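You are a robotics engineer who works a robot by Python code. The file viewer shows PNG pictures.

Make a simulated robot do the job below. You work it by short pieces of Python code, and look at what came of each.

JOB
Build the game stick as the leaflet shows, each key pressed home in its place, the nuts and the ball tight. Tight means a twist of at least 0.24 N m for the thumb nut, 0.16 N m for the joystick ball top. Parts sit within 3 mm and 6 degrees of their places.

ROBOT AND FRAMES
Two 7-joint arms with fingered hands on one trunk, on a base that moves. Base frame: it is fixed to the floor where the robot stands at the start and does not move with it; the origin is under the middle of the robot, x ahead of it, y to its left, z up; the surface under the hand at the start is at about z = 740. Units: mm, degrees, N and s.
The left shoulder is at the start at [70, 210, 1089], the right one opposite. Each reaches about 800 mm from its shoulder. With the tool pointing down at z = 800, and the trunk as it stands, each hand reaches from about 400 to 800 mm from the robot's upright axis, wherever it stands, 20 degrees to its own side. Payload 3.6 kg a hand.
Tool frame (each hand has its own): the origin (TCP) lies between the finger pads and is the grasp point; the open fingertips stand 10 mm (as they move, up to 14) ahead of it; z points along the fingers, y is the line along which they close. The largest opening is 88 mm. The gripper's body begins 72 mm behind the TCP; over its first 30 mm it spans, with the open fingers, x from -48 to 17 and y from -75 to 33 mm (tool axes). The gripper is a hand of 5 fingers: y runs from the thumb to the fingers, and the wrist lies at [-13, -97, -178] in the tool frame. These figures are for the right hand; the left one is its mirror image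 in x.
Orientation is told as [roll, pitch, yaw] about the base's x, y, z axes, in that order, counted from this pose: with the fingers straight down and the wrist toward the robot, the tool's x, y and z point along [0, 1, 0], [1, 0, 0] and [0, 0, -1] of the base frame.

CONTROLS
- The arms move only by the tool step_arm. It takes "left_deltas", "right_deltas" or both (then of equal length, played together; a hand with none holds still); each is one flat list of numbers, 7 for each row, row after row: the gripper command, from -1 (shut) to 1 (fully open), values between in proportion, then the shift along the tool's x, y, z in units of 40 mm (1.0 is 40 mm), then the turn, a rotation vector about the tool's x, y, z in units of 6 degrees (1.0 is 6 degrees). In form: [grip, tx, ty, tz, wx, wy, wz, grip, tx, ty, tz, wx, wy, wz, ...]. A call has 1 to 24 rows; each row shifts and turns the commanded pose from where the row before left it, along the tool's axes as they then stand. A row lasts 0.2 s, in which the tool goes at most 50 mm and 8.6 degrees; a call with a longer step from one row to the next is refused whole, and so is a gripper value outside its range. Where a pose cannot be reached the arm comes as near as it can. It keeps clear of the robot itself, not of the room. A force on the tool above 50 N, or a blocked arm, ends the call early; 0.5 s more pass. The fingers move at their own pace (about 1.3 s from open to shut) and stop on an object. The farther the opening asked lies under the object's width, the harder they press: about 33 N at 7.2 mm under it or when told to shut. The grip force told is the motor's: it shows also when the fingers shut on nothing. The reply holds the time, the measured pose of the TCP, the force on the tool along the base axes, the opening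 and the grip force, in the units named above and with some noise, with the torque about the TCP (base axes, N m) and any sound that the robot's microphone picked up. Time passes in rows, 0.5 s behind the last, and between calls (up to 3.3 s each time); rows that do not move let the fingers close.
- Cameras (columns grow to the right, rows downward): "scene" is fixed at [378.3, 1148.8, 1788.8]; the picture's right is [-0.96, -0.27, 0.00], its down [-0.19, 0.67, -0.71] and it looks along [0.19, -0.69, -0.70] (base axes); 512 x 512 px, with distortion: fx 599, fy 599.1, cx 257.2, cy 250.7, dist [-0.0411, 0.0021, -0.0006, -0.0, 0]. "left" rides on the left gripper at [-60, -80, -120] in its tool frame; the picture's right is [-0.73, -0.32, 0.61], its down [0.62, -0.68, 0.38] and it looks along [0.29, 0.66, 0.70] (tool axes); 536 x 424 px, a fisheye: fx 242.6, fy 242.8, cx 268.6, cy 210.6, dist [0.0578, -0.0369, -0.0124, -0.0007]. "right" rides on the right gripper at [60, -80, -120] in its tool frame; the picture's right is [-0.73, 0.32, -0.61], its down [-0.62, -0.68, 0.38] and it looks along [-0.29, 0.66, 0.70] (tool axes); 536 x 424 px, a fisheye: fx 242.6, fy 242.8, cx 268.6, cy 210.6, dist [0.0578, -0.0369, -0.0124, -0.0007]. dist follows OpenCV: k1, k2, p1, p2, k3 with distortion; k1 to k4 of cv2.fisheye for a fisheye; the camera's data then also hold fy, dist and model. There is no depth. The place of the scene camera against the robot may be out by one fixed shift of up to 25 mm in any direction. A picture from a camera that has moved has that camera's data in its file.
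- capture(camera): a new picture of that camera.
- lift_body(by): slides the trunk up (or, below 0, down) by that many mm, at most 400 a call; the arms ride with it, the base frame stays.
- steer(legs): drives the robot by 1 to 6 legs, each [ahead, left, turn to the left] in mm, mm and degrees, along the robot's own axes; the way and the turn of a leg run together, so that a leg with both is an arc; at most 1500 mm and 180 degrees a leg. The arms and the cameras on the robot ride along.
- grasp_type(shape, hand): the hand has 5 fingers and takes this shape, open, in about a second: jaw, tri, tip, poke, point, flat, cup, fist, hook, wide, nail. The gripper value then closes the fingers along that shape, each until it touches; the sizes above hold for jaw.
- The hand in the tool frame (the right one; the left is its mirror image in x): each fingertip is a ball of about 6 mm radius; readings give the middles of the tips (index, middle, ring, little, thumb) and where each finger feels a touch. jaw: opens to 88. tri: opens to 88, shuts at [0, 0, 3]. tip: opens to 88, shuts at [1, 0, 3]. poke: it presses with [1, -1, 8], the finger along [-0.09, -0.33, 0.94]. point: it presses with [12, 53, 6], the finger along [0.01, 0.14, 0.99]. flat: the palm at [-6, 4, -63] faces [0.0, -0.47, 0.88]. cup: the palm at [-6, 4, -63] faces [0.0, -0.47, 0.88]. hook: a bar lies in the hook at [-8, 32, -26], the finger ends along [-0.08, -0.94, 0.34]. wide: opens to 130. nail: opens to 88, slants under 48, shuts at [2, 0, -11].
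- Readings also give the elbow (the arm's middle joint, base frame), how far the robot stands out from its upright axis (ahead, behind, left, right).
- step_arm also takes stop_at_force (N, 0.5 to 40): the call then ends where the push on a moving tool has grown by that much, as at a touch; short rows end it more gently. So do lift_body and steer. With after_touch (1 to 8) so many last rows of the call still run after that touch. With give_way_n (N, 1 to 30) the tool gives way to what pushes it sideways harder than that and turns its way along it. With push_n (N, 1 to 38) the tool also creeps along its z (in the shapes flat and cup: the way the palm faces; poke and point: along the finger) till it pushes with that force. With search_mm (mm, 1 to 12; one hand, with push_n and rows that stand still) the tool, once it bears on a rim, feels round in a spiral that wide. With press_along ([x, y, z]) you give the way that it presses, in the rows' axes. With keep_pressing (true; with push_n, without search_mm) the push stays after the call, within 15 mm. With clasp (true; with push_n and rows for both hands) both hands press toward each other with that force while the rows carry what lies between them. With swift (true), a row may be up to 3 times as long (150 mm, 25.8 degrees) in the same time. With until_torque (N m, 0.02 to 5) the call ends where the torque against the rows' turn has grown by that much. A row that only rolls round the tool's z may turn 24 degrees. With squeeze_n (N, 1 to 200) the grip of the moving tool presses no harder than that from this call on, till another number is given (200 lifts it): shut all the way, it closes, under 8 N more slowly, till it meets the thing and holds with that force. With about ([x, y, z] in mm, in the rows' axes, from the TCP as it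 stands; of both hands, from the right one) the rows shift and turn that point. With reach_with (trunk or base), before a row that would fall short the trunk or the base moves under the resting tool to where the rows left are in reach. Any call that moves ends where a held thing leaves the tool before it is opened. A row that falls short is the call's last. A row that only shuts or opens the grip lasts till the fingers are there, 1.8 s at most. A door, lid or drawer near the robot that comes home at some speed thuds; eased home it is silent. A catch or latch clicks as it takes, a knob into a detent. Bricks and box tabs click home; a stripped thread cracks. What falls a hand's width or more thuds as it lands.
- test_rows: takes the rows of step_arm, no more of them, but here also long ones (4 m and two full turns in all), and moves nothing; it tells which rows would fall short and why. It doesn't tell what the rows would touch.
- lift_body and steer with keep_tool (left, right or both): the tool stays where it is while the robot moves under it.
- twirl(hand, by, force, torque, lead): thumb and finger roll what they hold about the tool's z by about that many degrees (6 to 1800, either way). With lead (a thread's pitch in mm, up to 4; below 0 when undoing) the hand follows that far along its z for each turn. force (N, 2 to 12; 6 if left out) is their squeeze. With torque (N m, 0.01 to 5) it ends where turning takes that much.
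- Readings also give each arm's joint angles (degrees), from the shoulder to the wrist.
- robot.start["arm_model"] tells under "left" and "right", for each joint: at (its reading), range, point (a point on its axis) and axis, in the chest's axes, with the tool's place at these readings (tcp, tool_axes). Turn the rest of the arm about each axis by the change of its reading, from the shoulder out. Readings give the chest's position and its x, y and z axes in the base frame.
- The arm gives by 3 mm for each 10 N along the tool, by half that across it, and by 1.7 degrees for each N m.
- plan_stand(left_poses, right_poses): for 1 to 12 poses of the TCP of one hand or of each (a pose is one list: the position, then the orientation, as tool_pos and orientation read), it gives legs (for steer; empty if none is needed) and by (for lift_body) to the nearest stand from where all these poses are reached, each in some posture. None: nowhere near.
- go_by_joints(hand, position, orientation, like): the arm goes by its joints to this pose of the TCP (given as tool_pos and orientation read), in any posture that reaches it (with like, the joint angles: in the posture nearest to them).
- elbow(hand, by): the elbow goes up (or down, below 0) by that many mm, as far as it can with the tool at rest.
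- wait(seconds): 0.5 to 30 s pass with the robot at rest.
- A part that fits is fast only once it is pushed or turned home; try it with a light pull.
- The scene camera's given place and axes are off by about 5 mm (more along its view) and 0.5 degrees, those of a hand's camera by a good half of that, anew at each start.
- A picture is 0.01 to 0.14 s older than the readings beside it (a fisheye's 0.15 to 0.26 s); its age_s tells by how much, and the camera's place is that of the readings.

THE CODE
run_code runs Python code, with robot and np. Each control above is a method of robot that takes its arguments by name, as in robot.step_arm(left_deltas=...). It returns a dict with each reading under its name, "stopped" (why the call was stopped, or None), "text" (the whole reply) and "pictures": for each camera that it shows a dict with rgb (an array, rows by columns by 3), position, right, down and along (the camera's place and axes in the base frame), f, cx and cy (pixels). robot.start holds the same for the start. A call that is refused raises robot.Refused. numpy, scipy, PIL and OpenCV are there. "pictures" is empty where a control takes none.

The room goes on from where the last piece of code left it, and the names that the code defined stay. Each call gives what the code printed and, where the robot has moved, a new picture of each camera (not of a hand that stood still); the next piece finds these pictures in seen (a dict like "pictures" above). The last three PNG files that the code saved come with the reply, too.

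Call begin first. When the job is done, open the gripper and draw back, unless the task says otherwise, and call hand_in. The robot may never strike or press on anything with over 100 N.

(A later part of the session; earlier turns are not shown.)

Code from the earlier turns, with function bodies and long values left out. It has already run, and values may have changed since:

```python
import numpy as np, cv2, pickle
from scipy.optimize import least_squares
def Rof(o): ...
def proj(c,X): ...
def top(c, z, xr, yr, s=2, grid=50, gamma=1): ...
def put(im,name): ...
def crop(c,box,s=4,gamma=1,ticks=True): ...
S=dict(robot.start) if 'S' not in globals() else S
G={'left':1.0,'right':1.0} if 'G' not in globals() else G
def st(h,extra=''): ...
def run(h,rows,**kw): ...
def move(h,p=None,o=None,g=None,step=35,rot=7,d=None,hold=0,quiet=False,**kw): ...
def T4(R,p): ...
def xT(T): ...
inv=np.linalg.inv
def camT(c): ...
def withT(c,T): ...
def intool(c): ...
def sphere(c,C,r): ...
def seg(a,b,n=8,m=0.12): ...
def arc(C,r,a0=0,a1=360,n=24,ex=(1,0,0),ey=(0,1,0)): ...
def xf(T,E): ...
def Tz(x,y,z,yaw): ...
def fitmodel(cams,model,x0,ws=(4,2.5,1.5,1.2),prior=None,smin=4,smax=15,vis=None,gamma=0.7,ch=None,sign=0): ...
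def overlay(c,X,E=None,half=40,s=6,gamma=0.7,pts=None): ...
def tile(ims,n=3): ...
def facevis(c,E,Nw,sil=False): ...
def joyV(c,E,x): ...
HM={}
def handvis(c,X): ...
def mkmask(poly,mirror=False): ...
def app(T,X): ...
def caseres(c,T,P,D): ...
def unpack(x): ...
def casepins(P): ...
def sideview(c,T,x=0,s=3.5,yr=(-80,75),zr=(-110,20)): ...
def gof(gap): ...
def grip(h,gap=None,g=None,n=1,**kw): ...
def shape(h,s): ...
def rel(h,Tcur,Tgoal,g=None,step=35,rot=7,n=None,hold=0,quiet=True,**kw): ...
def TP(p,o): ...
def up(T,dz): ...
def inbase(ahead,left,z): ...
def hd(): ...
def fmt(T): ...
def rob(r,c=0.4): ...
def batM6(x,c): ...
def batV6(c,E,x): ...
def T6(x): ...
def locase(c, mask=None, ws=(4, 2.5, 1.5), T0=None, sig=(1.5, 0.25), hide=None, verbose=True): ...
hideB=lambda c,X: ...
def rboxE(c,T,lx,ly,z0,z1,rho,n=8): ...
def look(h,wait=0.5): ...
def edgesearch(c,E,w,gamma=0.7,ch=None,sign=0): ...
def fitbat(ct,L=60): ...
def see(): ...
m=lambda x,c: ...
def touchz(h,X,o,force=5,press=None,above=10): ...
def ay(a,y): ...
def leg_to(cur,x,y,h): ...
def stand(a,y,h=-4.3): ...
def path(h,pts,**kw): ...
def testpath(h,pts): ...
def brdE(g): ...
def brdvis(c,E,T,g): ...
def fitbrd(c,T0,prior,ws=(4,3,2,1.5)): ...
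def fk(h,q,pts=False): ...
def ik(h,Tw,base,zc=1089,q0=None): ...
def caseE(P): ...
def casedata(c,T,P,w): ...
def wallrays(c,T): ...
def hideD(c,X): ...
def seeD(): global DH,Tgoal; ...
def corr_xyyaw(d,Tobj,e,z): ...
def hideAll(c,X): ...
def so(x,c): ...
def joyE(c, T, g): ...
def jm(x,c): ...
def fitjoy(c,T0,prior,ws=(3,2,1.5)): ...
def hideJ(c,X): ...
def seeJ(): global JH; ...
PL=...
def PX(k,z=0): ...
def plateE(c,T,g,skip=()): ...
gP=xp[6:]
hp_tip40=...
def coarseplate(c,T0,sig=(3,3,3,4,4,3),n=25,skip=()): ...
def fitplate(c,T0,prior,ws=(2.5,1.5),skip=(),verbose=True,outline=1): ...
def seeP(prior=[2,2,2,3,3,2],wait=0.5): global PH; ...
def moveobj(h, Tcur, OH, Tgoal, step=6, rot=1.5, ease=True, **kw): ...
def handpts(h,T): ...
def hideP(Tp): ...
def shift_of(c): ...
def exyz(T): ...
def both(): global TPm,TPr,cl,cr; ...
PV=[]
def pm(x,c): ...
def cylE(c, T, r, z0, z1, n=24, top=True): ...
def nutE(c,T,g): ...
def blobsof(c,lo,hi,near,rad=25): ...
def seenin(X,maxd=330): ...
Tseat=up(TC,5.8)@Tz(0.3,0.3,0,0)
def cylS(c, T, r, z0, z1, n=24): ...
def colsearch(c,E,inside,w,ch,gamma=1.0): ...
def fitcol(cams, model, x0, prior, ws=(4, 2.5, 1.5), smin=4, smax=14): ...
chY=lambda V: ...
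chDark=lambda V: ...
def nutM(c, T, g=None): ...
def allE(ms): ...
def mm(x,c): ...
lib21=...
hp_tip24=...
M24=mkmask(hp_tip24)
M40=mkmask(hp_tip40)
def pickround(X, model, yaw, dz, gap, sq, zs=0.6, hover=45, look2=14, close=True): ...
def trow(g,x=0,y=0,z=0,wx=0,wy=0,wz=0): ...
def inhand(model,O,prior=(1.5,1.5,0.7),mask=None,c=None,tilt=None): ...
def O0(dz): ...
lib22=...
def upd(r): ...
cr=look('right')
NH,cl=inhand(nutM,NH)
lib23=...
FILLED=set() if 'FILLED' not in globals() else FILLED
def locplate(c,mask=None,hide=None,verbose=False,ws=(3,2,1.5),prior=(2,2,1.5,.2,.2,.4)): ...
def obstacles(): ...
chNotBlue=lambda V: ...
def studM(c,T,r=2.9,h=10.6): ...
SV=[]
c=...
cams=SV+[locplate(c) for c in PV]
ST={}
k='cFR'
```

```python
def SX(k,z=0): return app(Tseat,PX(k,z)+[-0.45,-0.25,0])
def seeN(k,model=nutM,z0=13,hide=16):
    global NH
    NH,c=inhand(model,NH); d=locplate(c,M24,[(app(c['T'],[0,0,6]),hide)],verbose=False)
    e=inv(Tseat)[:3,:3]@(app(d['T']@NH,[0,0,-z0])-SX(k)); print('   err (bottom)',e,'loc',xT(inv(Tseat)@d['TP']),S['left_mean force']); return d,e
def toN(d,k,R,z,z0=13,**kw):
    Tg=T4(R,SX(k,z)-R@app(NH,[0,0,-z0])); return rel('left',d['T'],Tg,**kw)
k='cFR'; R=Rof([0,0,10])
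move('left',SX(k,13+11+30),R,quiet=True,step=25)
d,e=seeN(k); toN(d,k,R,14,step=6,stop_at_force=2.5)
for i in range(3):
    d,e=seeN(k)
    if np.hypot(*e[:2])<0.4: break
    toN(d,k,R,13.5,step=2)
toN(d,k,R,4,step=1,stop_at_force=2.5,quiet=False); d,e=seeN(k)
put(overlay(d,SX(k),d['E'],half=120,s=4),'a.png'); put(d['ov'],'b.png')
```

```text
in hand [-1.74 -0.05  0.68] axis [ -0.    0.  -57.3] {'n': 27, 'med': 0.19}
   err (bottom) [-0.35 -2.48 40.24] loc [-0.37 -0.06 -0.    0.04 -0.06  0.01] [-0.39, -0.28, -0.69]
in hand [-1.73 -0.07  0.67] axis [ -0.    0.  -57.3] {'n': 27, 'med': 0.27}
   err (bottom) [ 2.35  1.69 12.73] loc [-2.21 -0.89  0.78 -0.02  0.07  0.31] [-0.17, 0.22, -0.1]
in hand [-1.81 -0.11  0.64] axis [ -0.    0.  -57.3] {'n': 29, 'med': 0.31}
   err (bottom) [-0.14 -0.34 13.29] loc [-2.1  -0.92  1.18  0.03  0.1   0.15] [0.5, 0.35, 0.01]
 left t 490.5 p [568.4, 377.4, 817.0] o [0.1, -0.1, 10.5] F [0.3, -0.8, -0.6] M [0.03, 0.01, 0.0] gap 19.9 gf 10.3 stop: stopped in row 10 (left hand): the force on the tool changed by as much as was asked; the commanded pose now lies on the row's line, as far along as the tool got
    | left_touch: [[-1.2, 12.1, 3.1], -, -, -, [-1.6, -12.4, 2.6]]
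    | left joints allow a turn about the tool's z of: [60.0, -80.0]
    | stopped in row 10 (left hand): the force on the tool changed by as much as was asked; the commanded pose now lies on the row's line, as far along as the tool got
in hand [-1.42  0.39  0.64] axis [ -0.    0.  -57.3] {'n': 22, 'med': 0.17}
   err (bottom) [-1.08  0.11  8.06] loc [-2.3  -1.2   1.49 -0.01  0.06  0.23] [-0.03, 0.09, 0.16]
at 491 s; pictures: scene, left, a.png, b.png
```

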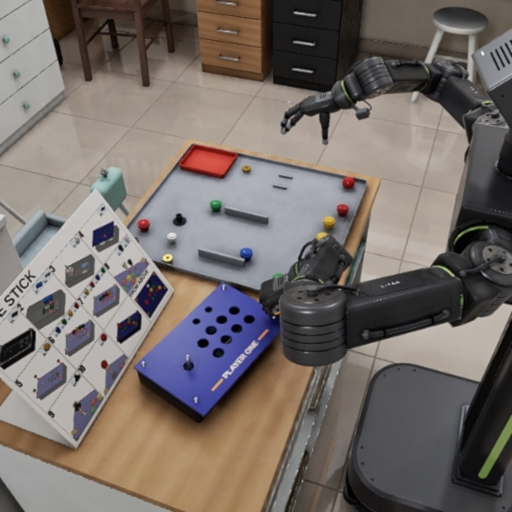

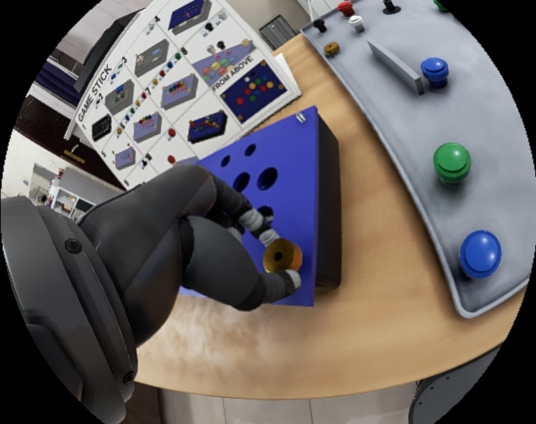

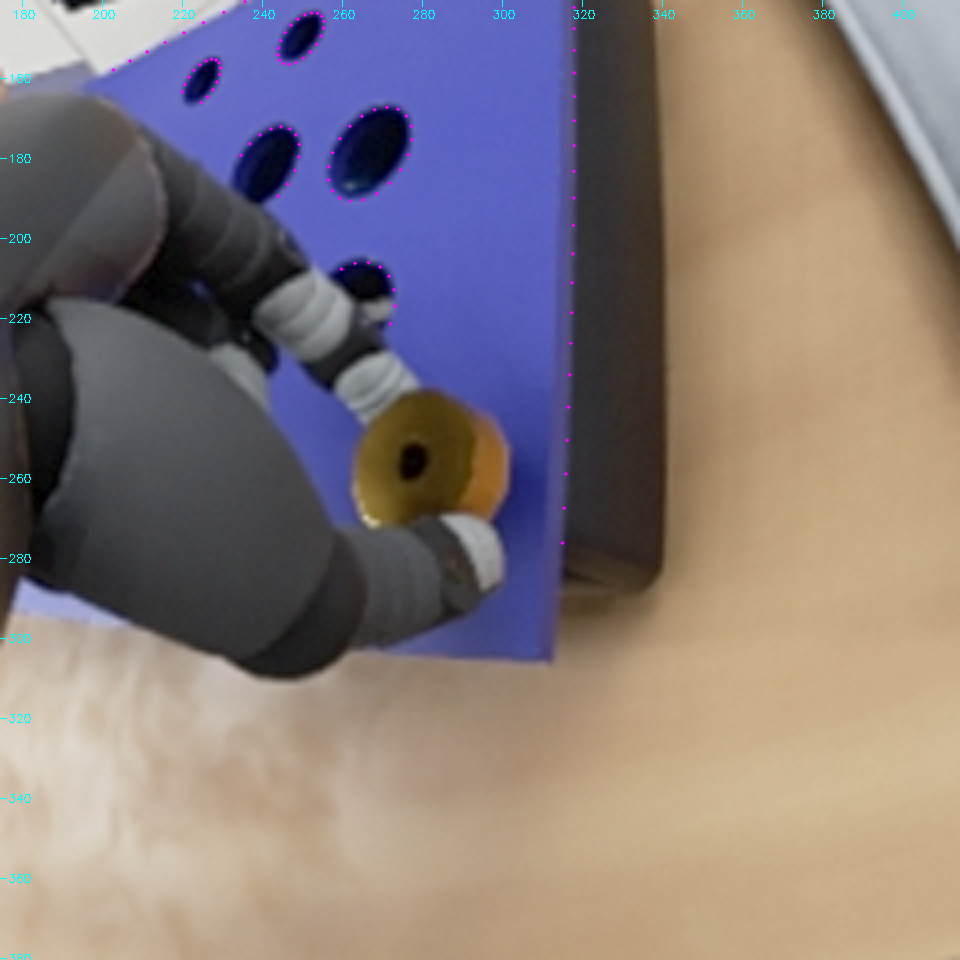

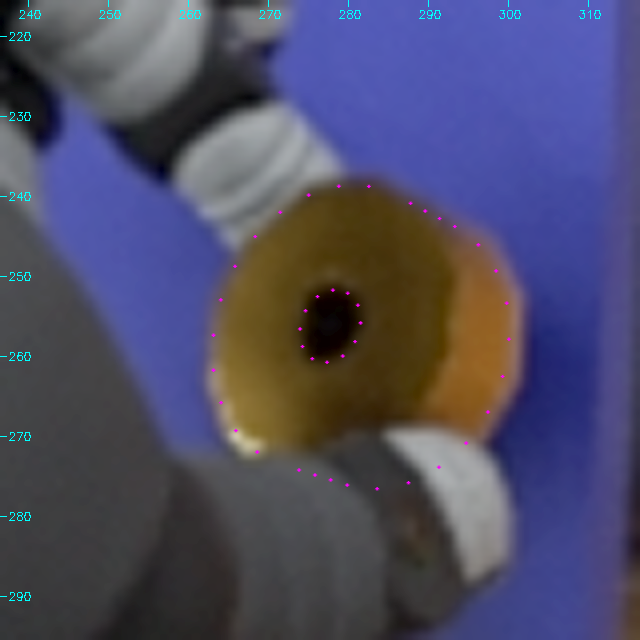

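```python
put(top(withT(PV[0],inv(Tseat)@camT(locplate(PV[0]))),0,(-105,-55),(-110,110),6,grid=10),'c.png')
lib24=r'''
def boxE2(x0,x1,ly,z0,z1):
    E=[];N=[]
    for z,nz in ((z0,-1),(z1,1)):
        for s in (-1,1):
            E.append(seg([x0,s*ly,z],[x1,s*ly,z],30,0.02));N+=[[[0,s,0],[0,0,nz]]]*30
            xx=x1 if s>0 else x0
            E.append(seg([xx,-ly,z],[xx,ly,z],44,0.013));N+=[[[s,0,0],[0,0,nz]]]*44
    return np.concatenate(E),np.array(N,float)
BARS=[-79.0,2.4,58,90] if 'BARS' not in globals() else BARS
def barsE(b):
    E=[]
    for s in (-1,1):
        E+=[seg([b[0]+t*b[1],s*b[2],0],[b[0]+t*b[1],s*b[3],0],6,0.1) for t in (-1,1)]
        E+=[seg([b[0]-b[1],s*y,0],[b[0]+b[1],s*y,0],3,0.35) for y in b[2:4]]
    return np.concatenate(E)
_PC={}
def plateE(c,T,g,skip=()):
    key=(tuple(np.round(g,6)),tuple(np.round(BARS,6)))
    if key not in _PC:
        if len(_PC)>200: _PC.clear()
        E=[];names=[]
        for k in PL:
            r={'J':g[6],'t':g[4],'b':g[4],'s':g[5],'c':g[7]}[k[0]]; n=12 if k[0]=='c' else 20
            E.append(arc(PX(k,g[8]),r,n=n)); names+=[k]*n
        _PC[key]=(np.concatenate(E),np.array(names))+boxE2(g[1],g[0],g[2],-g[3],0)+(barsE(BARS),)
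    E,names,Eb,Nb,Eo=_PC[key]
    Eb=xf(T,Eb); s=facevis(c,Eb,Nb@T[:3,:3].T,True); s[:148]*=0.5
    E=np.concatenate([xf(T,E),Eb,xf(T,Eo)]); return E,np.r_[~np.isin(names,skip),s,np.ones(len(Eo))]*handvis(c,E[:,0])
'''
open('lib24.py','w').write(lib24); exec(lib24)
LP=[locplate(c) for c in PV]
```

```text
at 491 s; pictures: c.png
```

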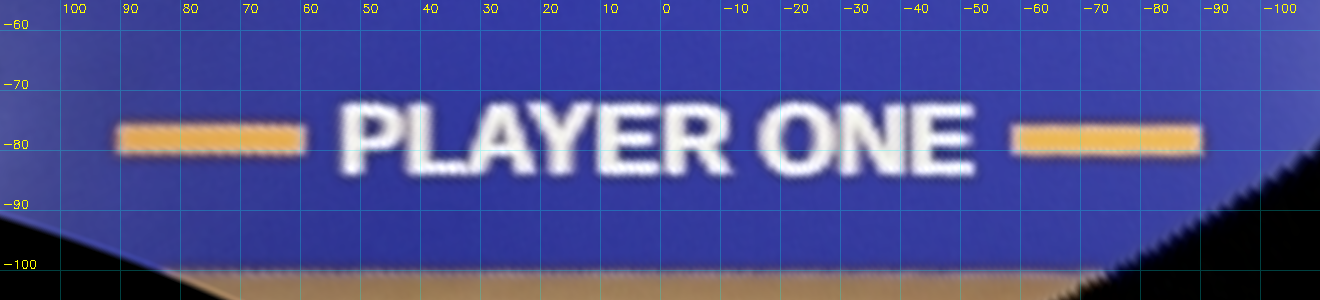

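```python
BARS=[-78.1,2.4,59,90.3]; LP=[locplate(c) for c in PV]
xx,info=fitmodel(LP,lambda x,c:xf(Tseat,barsE(x)),BARS,ws=(1.5,1.2),vis=lambda c,E,x:handvis(c,E[:,0])); print(xx,info); BARS=list(xx)
cams=[locplate(c,M24,[(app(c['T'],[0,0,6]),16)]) for c in SV]+LP
def th(x,c):
    g=gP.copy(); g[3]=x[0]; return plateE(c,Tseat,g)
xx,info=fitmodel(cams,lambda x,c:th(x,c)[0][268:416],[4.5],ws=(1.5,1.2),vis=lambda c,E,x:th(x,c)[1][268:416]); print('thick',xx,info)
gP[3]=np.clip(xx[0],3.8,5)
d,e=seeN(k); put(overlay(d,SX(k),d['E'],half=150,s=3.5),'a.png')
```

```text
[-78.15   2.41  58.84  90.26] {'n': 126, 'N': 144, 'med': 0.08}
thick [4.5] {'n': 148, 'N': 888, 'med': 0.24}
in hand [-1.21  0.56  0.72] axis [ -0.    0.  -57.3] {'n': 22, 'med': 0.18}
   err (bottom) [-0.94  0.08  7.8 ] loc [-2.32 -1.34  1.56  0.01  0.07  0.25] [0.01, 0.1, 0.8]
at 492 s; pictures: scene, a.png
```

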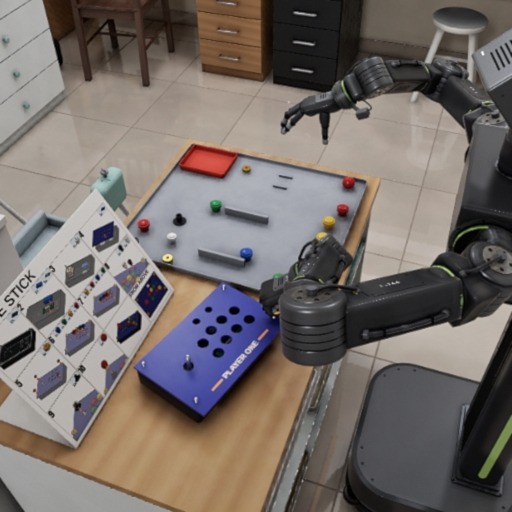

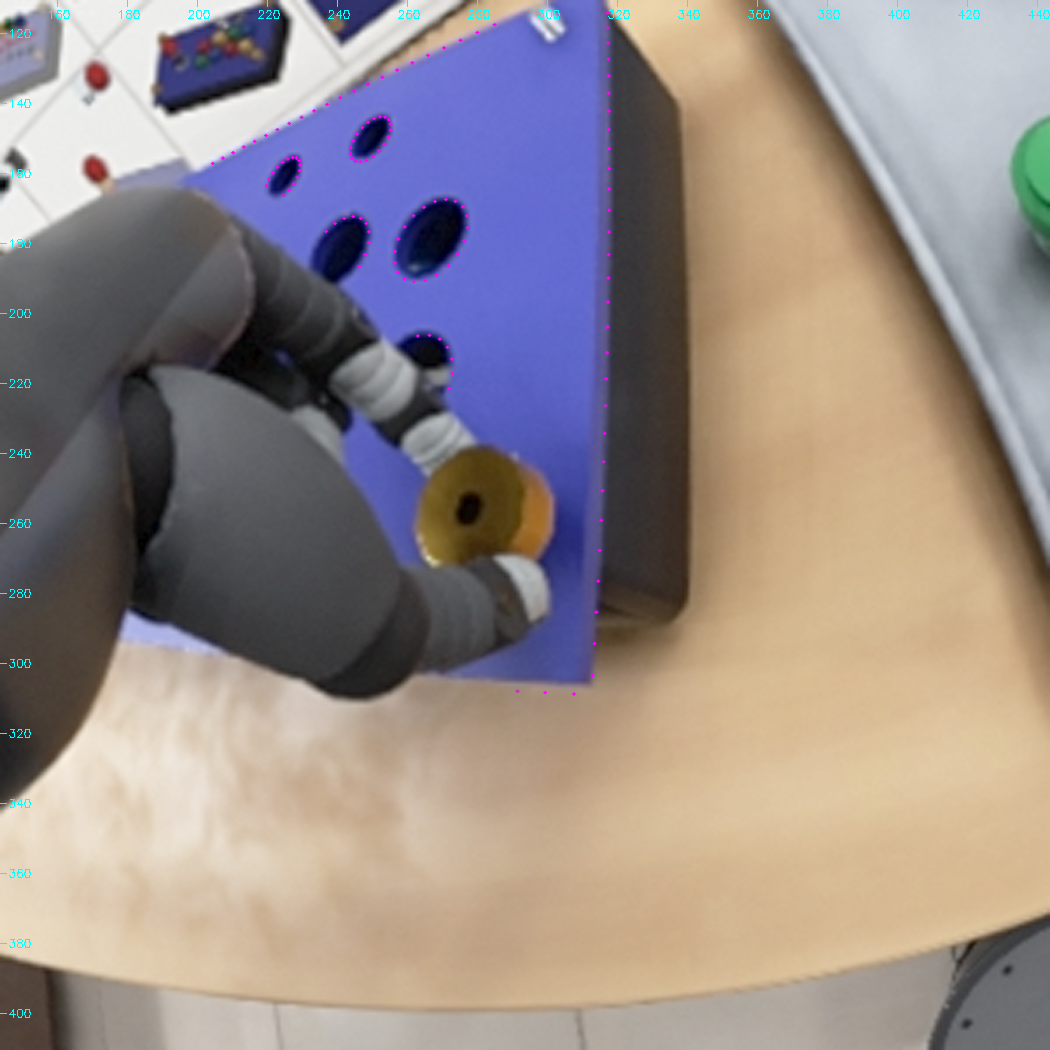

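```python
lib25=r'''
def locplate(c,mask=None,hide=None,verbose=False,ws=(5,3,2,1.5),prior=(1.5,1.5,0.6,.12,.12,.25),near=None):
    c=dict(c); 
    if mask is not None: c['mask']=mask
    c0=c.get('mask',HM[c['name']]); m=c0.copy()
    for X,r in ([] if hide is None else hide)+obstacles():
        uv=proj(c,sphere(c,np.array(X,float),r))
        if np.abs(uv).max()<2000: cv2.fillPoly(m,[np.round(uv).astype(np.int32)],1)
    c['mask']=m
    skip=('cBL','cBR','cFL','cFR','J')+tuple(FILLED)
    near=c['T'][:3,3] if near is None else near
    p=app(inv(Tseat),near); p[2]=0; A=Tseat@Tz(*p,0); Ai=Tz(*-p,0)
    E0,v=plateE(c,Tseat,gP,skip); El=xf(inv(Tseat),E0[v>0]); v=v[v>0]
    wn=(np.exp(-0.5*(np.linalg.norm(El[:,0]-p,axis=1)/55)**2)+0.12)*0.7
    x=np.zeros(6)
    for w in ws:
        E=xf(A@T6(x)@Ai,El); q,nn,s=edgesearch(c,E,w); wt=v*wn*np.clip(s/12,0,1)*(s>3)
        r=least_squares(lambda y:np.r_[rob(((proj(c,app(A@T6(y)@Ai,El[:,0]))-q)*nn).sum(1),max(.4,w/3))*wt,y/np.array(prior)*.5],x); x=r.x
    Tq=A@T6(x)@Ai
    if verbose: print('locplate',x,int((wt>0).sum()),np.median(np.abs(r.fun[:len(wt)][wt>0]/wt[wt>0])).round(2))
    D=Tseat@inv(Tq); d=withT(c,D@camT(c)); d['T']=D@c['T']; d['TP']=Tq; d['x']=x
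    d['E']=xf(Tseat,El); d['mask']=c0; return d
'''
open('lib25.py','w').write(lib25); exec(lib25)
def seeN(k,model=nutM,z0=13,hide=16):
    global NH
    NH,c=inhand(model,NH); d=locplate(c,M24,[(app(c['T'],[0,0,6]),hide)],verbose=False)
    e=inv(Tseat)[:3,:3]@(app(d['T']@NH,[0,0,-z0])-SX(k)); print('   err (bottom)',e,'loc',d['x'],S['left_mean force']); return d,e
d,e=seeN(k)
run('left',[trow(G['left'],0,0,-2)]*2)
for i in range(3):
    d,e=seeN(k)
    if np.hypot(*e[:2])<0.4: break
    toN(d,k,R,13,step=2)
put(overlay(d,SX(k),d['E'],half=120,s=4),'a.png')
```

```text
in hand [-1.11  0.6   0.77] axis [ -0.    0.  -57.3] {'n': 22, 'med': 0.19}
   err (bottom) [-2.55 -1.04  9.17] loc [-0.2  -0.46  0.14  0.01 -0.02  0.1 ] [0.06, 0.18, 0.8]
in hand [-1.56  0.34  0.93] axis [ -0.    0.  -57.3] {'n': 24, 'med': 0.18}
   err (bottom) [-1.78 -0.88 11.64] loc [-0.85 -0.3  -0.07  0.   -0.    0.11] [-0.13, -0.07, -0.39]
in hand [-1.63  0.31  0.97] axis [ -0.    0.  -57.3] {'n': 27, 'med': 0.21}
   err (bottom) [ 0.06 -0.08 13.5 ] loc [-0.33 -0.35 -0.    0.01 -0.01  0.1 ] [-0.14, 0.11, -0.45]
at 495 s; pictures: scene, left, a.png
```

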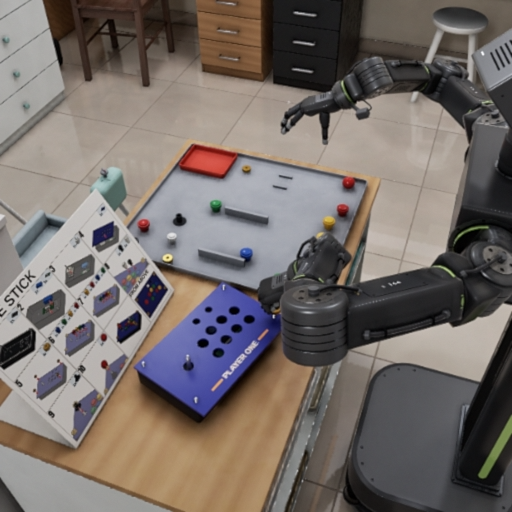

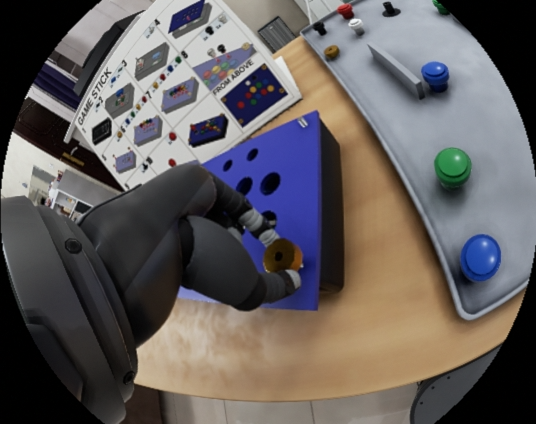

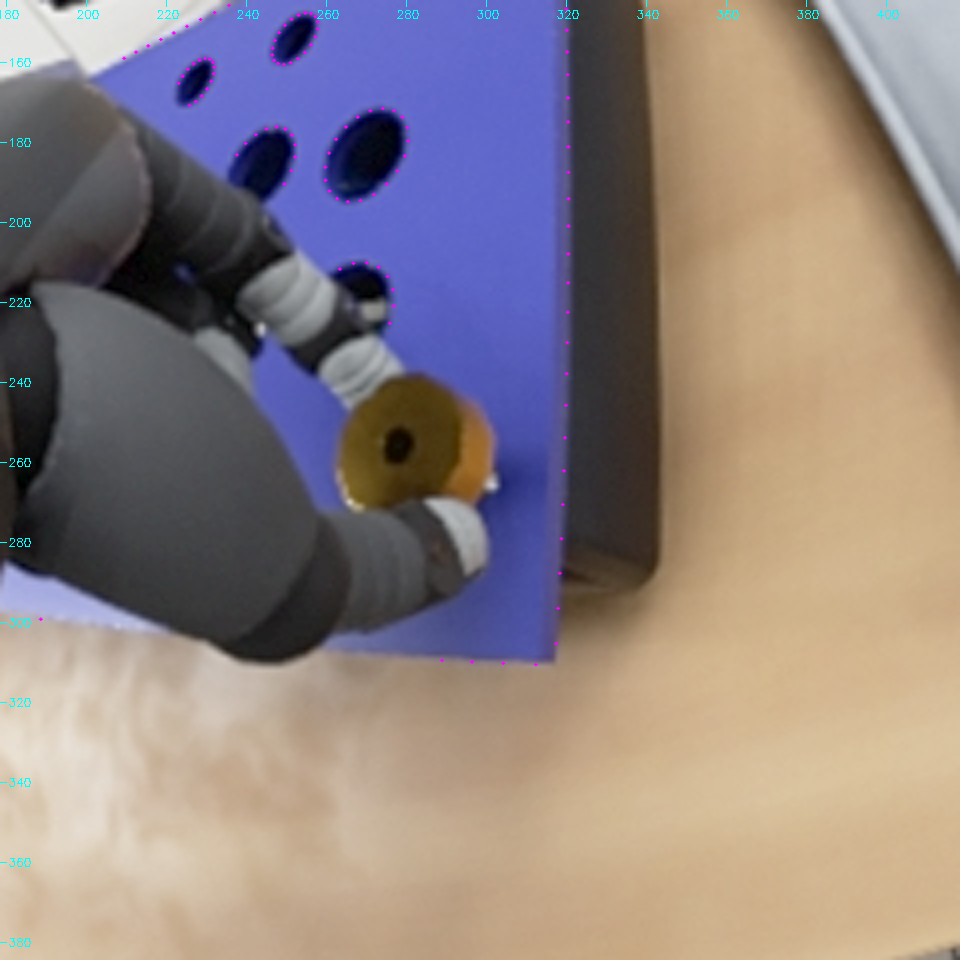

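```python
NZ=0.3
def seeN(k,model=nutM,z0=13,hide=16):
    global NH
    NH[2,3]=NZ
    NH,c=inhand(model,NH,prior=(2,2,0.1)); d=locplate(c,M24,[(app(c['T'],[0,0,6]),hide)],verbose=False)
    e=inv(Tseat)[:3,:3]@(app(d['T']@NH,[0,0,-z0])-SX(k)); print('   err (bottom)',e,'loc',d['x'],S['left_mean force']); return d,e
d,e=seeN(k)
toN(d,k,R,12,step=1); 
run('left',[trow(G['left'],0,0,1)]*9,stop_at_force=3); st('left'); d,e=seeN(k)
put(d['ov'],'b.png')
```

```text
in hand [-1.04 -0.14  0.3 ] axis [ -0.    0.  -57.3] {'n': 24, 'med': 0.16}
   err (bottom) [-0.72  0.25 14.08] loc [-0.33 -0.43 -0.01  0.01 -0.01  0.1 ] [0.49, -0.12, -0.46]
 left t 498.0 p [571.8, 377.1, 811.3] o [0.1, -0.1, 9.9] F [1.0, -0.6, 0.1] M [-0.01, 0.0, -0.02] gap 19.7 gf 10.0 stop: None
    | left_touch: [[-0.1, 11.7, 3.5], -, -, -, [-0.1, -12.4, 2.4]]
    | left joints allow a turn about the tool's z of: [60.0, -80.0]
in hand [-0.07  0.34  0.3 ] axis [ -0.    0.  -57.3] {'n': 19, 'med': 0.13}
   err (bottom) [0.72 1.28 2.74] loc [-0.69 -0.3   0.08  0.01 -0.02  0.13] [0.93, -0.64, -0.08]
at 499 s; pictures: scene, left, b.png
```

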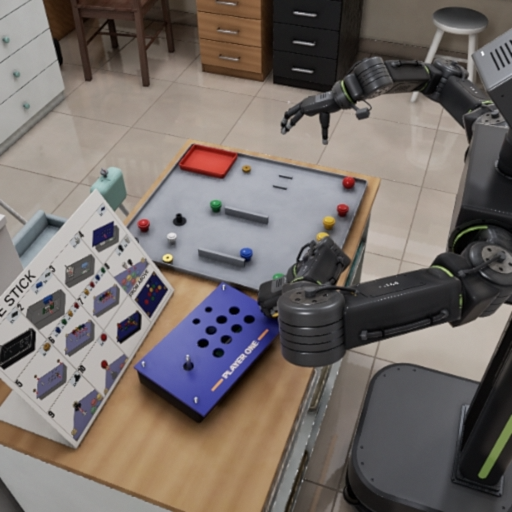

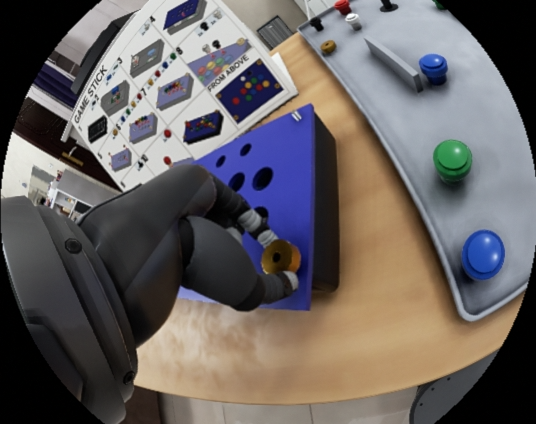

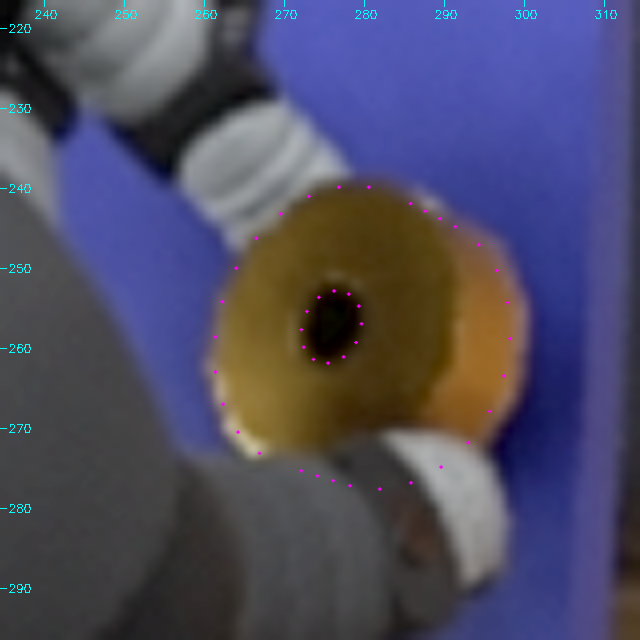

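```python
import os,glob
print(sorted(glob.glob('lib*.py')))
import re
src={}
for f in sorted(glob.glob('lib*.py'),key=os.path.getmtime):
    t=open(f).read()
    for m in re.finditer(r'^def (\w+)\(.*?(?=^\S|\Z)',t,re.S|re.M):
        pass
    parts=re.split(r'(?m)^(?=def )',t)
    for p in parts:
        m=re.match(r'def (\w+)',p)
        if m: src[m.group(1)]=p
for n in ['upd','st','move','run','trow','pickround','inhand','locplate','nutM','cylS','fitcol']:
    print(src.get(n,n+' ?'))
```

```text
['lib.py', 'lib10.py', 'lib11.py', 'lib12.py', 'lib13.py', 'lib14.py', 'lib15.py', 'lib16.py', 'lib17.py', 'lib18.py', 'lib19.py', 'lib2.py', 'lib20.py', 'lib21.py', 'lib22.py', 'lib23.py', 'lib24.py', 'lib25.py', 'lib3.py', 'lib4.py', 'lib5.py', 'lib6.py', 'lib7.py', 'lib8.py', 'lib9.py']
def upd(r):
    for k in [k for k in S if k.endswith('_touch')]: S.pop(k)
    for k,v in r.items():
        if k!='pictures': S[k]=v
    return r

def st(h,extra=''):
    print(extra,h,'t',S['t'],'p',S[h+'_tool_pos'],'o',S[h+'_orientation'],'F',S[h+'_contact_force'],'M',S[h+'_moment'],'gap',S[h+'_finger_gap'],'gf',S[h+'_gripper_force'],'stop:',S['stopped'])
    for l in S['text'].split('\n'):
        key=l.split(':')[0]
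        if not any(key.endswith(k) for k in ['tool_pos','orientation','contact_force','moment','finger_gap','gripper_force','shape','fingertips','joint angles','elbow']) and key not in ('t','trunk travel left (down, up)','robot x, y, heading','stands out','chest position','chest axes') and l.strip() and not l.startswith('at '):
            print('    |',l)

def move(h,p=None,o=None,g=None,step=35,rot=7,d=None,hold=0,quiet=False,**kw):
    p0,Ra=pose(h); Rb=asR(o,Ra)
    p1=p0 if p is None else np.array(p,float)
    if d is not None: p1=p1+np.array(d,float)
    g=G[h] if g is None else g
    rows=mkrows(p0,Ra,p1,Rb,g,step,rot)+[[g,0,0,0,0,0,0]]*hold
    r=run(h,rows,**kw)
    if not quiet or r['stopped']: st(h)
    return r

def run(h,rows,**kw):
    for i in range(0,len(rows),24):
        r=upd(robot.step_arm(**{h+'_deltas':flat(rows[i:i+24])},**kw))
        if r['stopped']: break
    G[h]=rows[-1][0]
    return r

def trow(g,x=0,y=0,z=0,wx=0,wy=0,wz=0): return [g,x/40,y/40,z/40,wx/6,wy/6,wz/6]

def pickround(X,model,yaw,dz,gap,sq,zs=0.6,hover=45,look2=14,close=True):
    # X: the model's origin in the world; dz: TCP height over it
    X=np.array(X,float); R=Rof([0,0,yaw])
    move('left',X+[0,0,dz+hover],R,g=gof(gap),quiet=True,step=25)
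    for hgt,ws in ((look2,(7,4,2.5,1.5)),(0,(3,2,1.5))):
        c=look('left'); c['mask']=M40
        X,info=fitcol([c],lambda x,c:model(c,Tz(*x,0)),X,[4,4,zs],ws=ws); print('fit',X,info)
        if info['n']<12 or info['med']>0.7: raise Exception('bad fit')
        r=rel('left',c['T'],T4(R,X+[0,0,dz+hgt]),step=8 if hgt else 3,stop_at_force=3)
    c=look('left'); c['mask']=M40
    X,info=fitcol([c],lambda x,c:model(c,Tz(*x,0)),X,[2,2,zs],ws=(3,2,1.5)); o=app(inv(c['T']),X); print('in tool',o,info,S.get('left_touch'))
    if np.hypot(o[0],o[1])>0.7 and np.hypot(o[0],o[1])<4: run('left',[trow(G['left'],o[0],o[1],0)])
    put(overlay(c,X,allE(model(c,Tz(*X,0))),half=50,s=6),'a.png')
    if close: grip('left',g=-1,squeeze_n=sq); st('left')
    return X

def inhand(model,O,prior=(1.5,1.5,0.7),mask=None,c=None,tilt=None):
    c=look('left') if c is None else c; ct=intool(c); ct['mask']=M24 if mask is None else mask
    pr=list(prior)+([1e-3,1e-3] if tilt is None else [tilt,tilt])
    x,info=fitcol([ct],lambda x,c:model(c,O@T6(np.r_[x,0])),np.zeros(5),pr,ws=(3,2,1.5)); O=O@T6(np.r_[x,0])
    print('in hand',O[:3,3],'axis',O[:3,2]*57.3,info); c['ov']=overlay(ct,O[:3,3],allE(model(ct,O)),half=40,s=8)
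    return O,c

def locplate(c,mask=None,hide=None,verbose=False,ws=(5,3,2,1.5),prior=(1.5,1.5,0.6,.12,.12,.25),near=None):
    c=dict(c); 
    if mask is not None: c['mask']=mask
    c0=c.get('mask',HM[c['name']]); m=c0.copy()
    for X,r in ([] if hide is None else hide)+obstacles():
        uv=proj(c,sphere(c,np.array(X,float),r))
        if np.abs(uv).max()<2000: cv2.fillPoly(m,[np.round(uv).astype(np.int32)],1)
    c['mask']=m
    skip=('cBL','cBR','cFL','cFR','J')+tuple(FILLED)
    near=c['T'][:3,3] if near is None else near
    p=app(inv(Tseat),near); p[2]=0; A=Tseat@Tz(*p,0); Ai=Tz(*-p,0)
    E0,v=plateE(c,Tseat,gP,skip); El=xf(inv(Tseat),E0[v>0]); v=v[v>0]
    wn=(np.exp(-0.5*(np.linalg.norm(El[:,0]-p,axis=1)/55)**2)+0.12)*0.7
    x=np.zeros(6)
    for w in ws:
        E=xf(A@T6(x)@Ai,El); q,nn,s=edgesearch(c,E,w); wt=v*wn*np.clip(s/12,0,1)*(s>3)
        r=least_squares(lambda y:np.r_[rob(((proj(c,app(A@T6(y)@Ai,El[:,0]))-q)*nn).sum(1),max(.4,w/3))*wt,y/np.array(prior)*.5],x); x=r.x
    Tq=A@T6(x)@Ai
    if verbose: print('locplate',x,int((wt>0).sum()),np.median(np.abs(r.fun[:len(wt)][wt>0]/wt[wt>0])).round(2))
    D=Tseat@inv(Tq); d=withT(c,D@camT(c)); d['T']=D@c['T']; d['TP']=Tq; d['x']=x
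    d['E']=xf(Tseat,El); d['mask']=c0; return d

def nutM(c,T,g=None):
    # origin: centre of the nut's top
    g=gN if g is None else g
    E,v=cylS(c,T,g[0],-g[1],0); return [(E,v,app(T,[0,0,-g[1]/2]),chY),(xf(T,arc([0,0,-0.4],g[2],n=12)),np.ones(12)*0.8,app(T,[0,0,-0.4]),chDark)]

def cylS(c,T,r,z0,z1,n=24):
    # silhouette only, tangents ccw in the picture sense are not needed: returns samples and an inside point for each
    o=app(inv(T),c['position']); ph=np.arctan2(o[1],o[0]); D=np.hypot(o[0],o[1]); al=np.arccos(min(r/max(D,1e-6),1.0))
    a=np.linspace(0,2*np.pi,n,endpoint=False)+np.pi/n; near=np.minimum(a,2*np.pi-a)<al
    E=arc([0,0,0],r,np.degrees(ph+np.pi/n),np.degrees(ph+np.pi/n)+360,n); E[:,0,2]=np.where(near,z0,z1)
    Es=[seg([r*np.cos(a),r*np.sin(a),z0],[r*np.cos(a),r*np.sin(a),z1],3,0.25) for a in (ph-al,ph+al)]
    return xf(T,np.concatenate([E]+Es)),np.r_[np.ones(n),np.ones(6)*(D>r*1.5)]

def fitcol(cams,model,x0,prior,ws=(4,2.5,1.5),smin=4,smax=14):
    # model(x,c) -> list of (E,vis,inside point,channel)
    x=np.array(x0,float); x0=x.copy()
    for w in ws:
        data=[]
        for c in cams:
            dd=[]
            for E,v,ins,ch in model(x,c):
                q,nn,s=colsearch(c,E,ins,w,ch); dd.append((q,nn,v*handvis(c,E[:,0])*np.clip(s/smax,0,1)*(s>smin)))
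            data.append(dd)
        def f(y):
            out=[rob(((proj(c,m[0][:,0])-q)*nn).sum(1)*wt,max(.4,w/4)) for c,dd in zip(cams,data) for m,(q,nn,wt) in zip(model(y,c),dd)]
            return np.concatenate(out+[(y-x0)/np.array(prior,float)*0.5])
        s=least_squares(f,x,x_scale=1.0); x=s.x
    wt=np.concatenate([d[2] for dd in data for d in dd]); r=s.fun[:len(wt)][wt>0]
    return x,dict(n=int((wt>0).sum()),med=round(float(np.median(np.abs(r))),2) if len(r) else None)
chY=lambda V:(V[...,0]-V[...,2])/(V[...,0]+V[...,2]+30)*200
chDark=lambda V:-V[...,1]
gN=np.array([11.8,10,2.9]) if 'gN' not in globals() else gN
at 499 s; pictures: none, as the robot has not moved
```

```python
c=look('left'); st('left')
put(crop(c,(168,150,400,380),4,0.7),'a.png')
d,e=seeN('cFR')
```

```text
left t 499.0 p [571.7, 376.8, 811.0] o [0.2, -0.1, 10.3] F [1.9, 1.0, 1.2] M [-0.02, -0.01, 0.0] gap 20.2 gf 10.1 stop: None
    | left_mean force: [0.85, 0.65, 1.07]
    | left_touch: [[-1.0, 12.1, 2.9], -, -, -, [-0.2, -12.0, 2.4]]
    | right_mean force: [-0.36, -0.03, 0.05]
in hand [0.02 0.19 0.3 ] axis [ -0.    0.  -57.3] {'n': 20, 'med': 0.12}
   err (bottom) [0.26 1.46 2.99] loc [-0.21 -0.2   0.1   0.01 -0.02  0.11] [-0.1, 0.2, 0.33]
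at 500 s; pictures: scene, a.png
```

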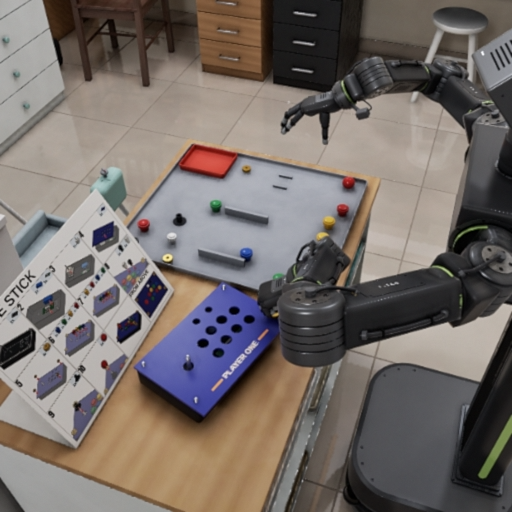

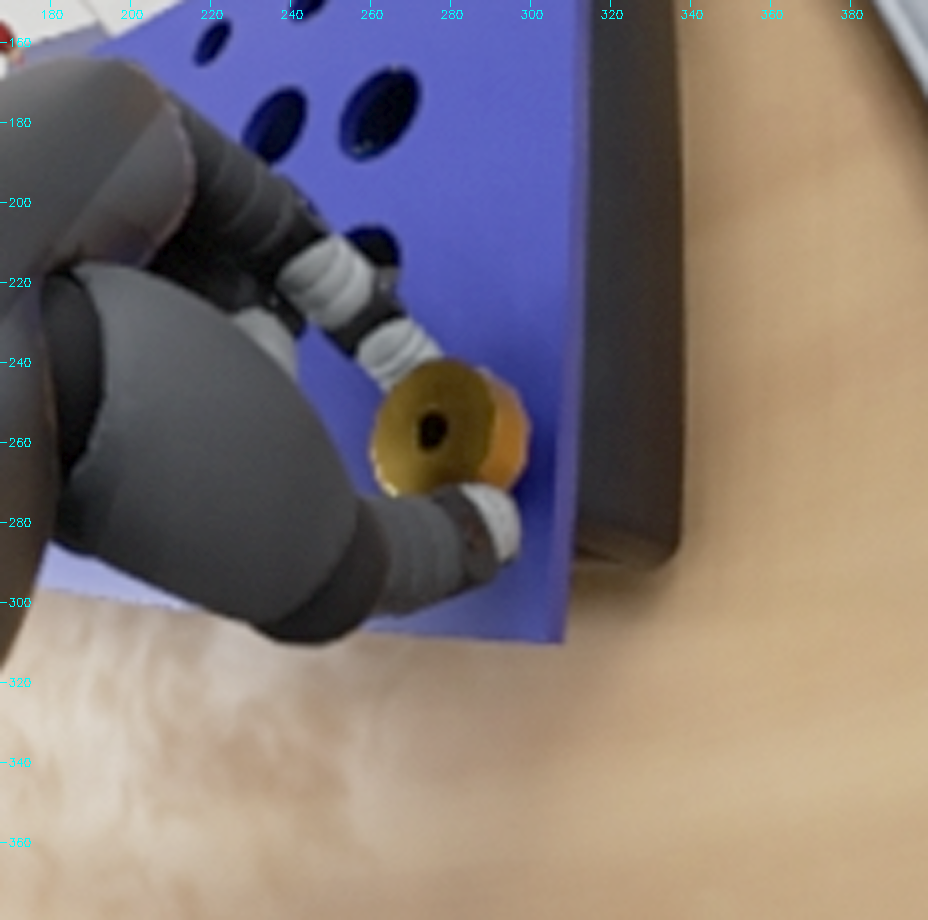

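```python
r=run('left',[trow(-1,0,0,0.5)]*5,stop_at_force=3); st('left')
d,e=seeN('cFR')
```

```text
left t 501.2 p [571.9, 377.0, 811.0] o [0.2, -0.1, 10.3] F [0.4, 1.5, 1.0] M [0.01, -0.07, 0.02] gap 20.7 gf 10.0 stop: stopped in row 5 (left hand): the force on the tool changed by as much as was asked; the commanded pose now lies on the row's line, as far along as the tool got
    | left_touch: [[0.2, 11.6, 3.3], -, -, -, [-0.6, -11.5, 1.7]]
    | left joints allow a turn about the tool's z of: [60.0, -80.0]
    | stopped in row 5 (left hand): the force on the tool changed by as much as was asked; the commanded pose now lies on the row's line, as far along as the tool got
in hand [0.18 0.33 0.3 ] axis [ -0.    0.  -57.3] {'n': 19, 'med': 0.15}
   err (bottom) [0.21 1.55 2.8 ] loc [-0.23 -0.27  0.06  0.01 -0.01  0.11] [0.55, 1.33, 0.62]
at 502 s; pictures: scene
```

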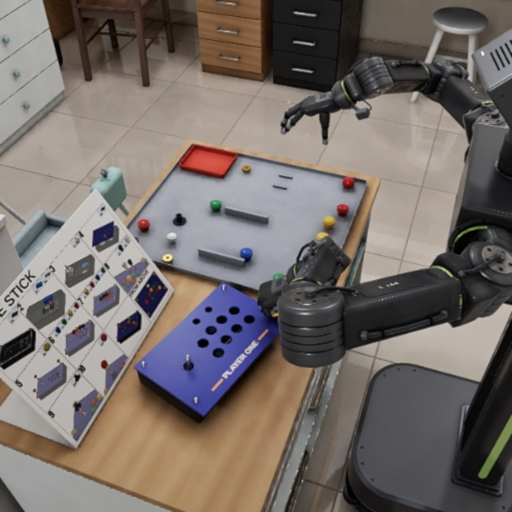

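```python
c0=look('left',0)
r=upd(robot.twirl(hand='left',by=360,force=6,torque=0.3,lead=1.0)); print(r['text'])
c=look('left')
put(tile([crop(c0,(220,200,340,320),5,0.7),crop(c,(220,200,340,320),5,0.7)],2),'a.png')
```

```text
t: 528.0
left_tool_pos: [571.9, 378.3, 809.6]
left_orientation: [0.2, -0.1, 10.4]
left_contact_force: [-0.3, -0.4, 0.2]
left_moment: [0.0, 0.02, -0.01]
left_finger_gap: 28.0
left_gripper_force: 0.1
left_shape: tip
left_fingertips: [[0.4, 20.4, 3.4], [8.4, -3.8, -43.6], [21.1, -5.2, -49.7], [30.9, -6.2, -53.1], [-0.3, -21.0, 3.0]]
left_joint angles: [104.2, 47.3, -126.7, 135.1, 40.6, -77.1, 114.5]
left_elbow: [452.9, 634.3, 1116.7]
right_tool_pos: [599.0, -0.5, 998.0]
right_orientation: [0.0, -15.1, 10.1]
right_contact_force: [-0.6, 0.5, 0.1]
right_moment: [0.0, 0.01, -0.02]
right_finger_gap: 87.6
right_gripper_force: 0.0
right_shape: jaw
right_fingertips: [[5.6, 48.8, 2.2], [-8.8, 50.0, 3.2], [-22.4, 50.1, 0.2], [-36.2, 48.4, -16.3], [0.3, -49.8, 1.3]]
right_joint angles: [67.4, 66.3, -49.6, 133.0, 57.7, -74.9, 48.5]
right_elbow: [298.9, -259.2, 1040.3]
trunk travel left (down, up): [-615.0, 325.0]
robot x, y, heading: [124.7, 235.7, -4.1]
stands out: [549.0, 267.0, 494.0, 555.0]
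chest position: [129.3, 236.0, 1079.8]
chest axes: [[0.9973, -0.0735, -0.0024], [0.0735, 0.9973, 0.0003], [0.0024, -0.0005, 1.0]]
fingers rolled: 361.0
strokes: 13
at 529 s; pictures: scene, left, a.png
```

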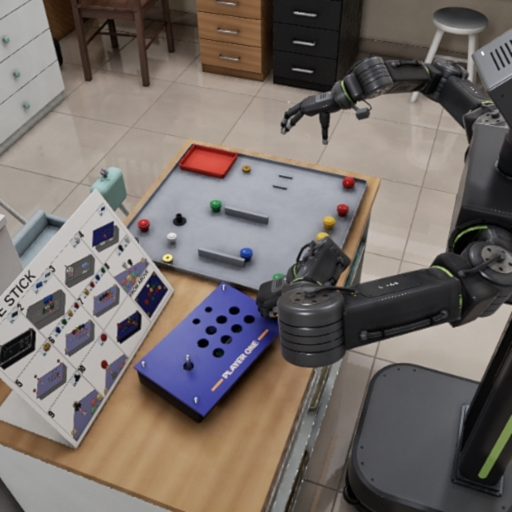

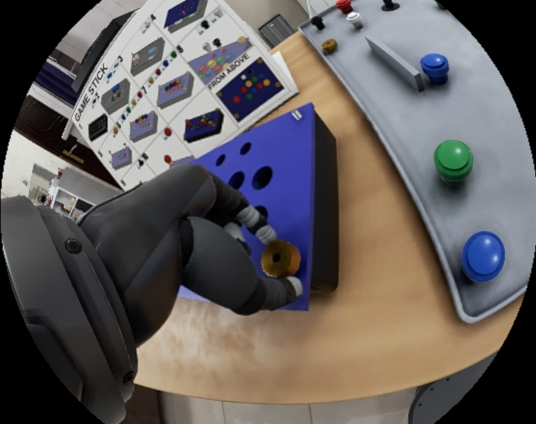

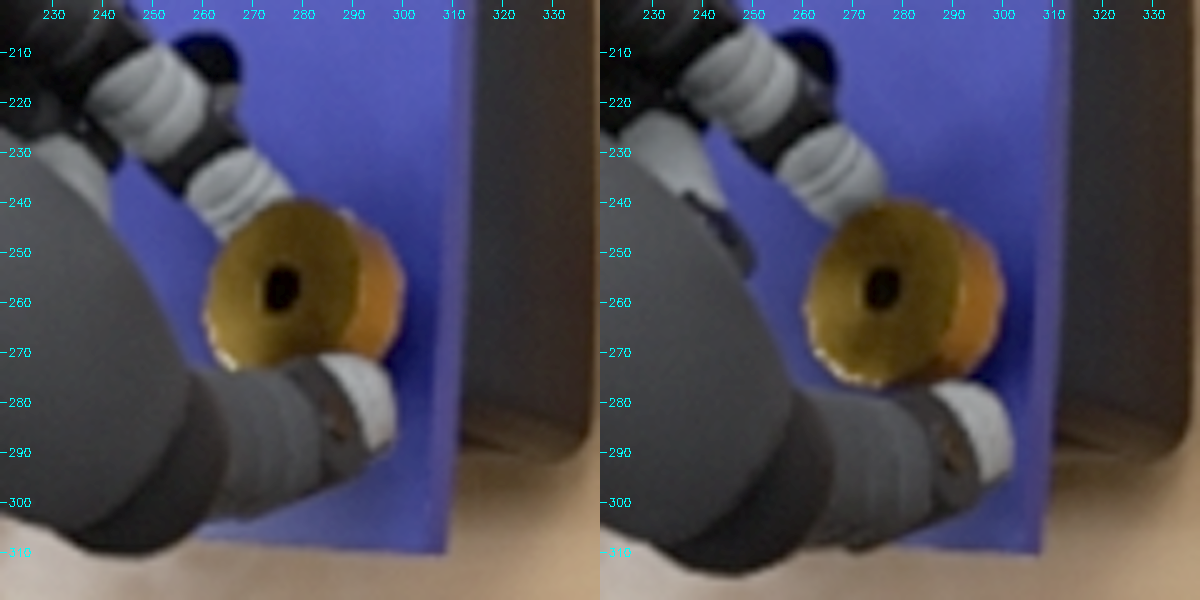

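```python
open('lib26.py','w').write('''
def nutfit(k,c=None,z=14.5,off=(0,0),prior=(0.05,0.05,3),hide=16):
    c=look('left') if c is None else c
    d=locplate(c,M40,[(SX(k,8),hide)]); 
    X0=PX(k,z)+[-0.45+off[0],-0.25+off[1],0]
    x,info=fitcol([d],lambda x,c:nutM(c,Tseat@Tz(*x,0)),X0,prior,ws=(3,2,1.5))
    print('nut',k,'top at',x-PX(k)-[-0.45,-0.25,0],info,'loc',d['x']); d['ov']=overlay(d,SX(k,8),allE(nutM(d,Tseat@Tz(*x,0))),half=40,s=7)
    return x,d
def tw(by,**kw):
    r=upd(robot.twirl(hand='left',by=by,**kw))
    print([l for l in r['text'].split('\\n') if not l.startswith(('right_','chest','trunk','stands','robot x','left_joint','left_elbow','left_fingertips','left_shape'))]); return r
''');exec(open('lib26.py').read())
x0_,d0=nutfit('cFR',c0,15.8,(0.2,1.5),(0.3,0.3,3))
x1_,d1=nutfit('cFR',c,14.8,(0.2,1.5),(0.3,0.3,3))
r=tw(720,force=6,torque=0.3,lead=1.0)
x2_,d2=nutfit('cFR',None,13.5,(0.2,1.5),(0.3,0.3,3))
put(tile([d0['ov'],d1['ov'],d2['ov']]),'a.png')
```

```text
nut cFR top at [ 0.18  1.51 15.86] {'n': 29, 'med': 0.22} loc [-0.3  -0.36  0.05  0.01 -0.01  0.08]
nut cFR top at [ 0.27  1.53 14.61] {'n': 36, 'med': 0.2} loc [-0.72  0.23  0.07  0.01 -0.01  0.08]
['t: 574.3', 'left_tool_pos: [571.1, 377.1, 809.3]', 'left_orientation: [0.2, -0.1, 10.3]', 'left_contact_force: [0.1, 0.3, 0.4]', 'left_mean force: [-0.27, 0.34, 0.03]', 'left_moment: [-0.01, 0.05, 0.02]', 'left_finger_gap: 30.0', 'left_gripper_force: 0.0', 'fingers rolled: 719.0', 'strokes: 22']
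nut cFR top at [ 0.09  1.5  12.07] {'n': 35, 'med': 0.2} loc [-0.3  -0.04  0.22  0.02 -0.02  0.06]
at 575 s; pictures: scene, a.png
```

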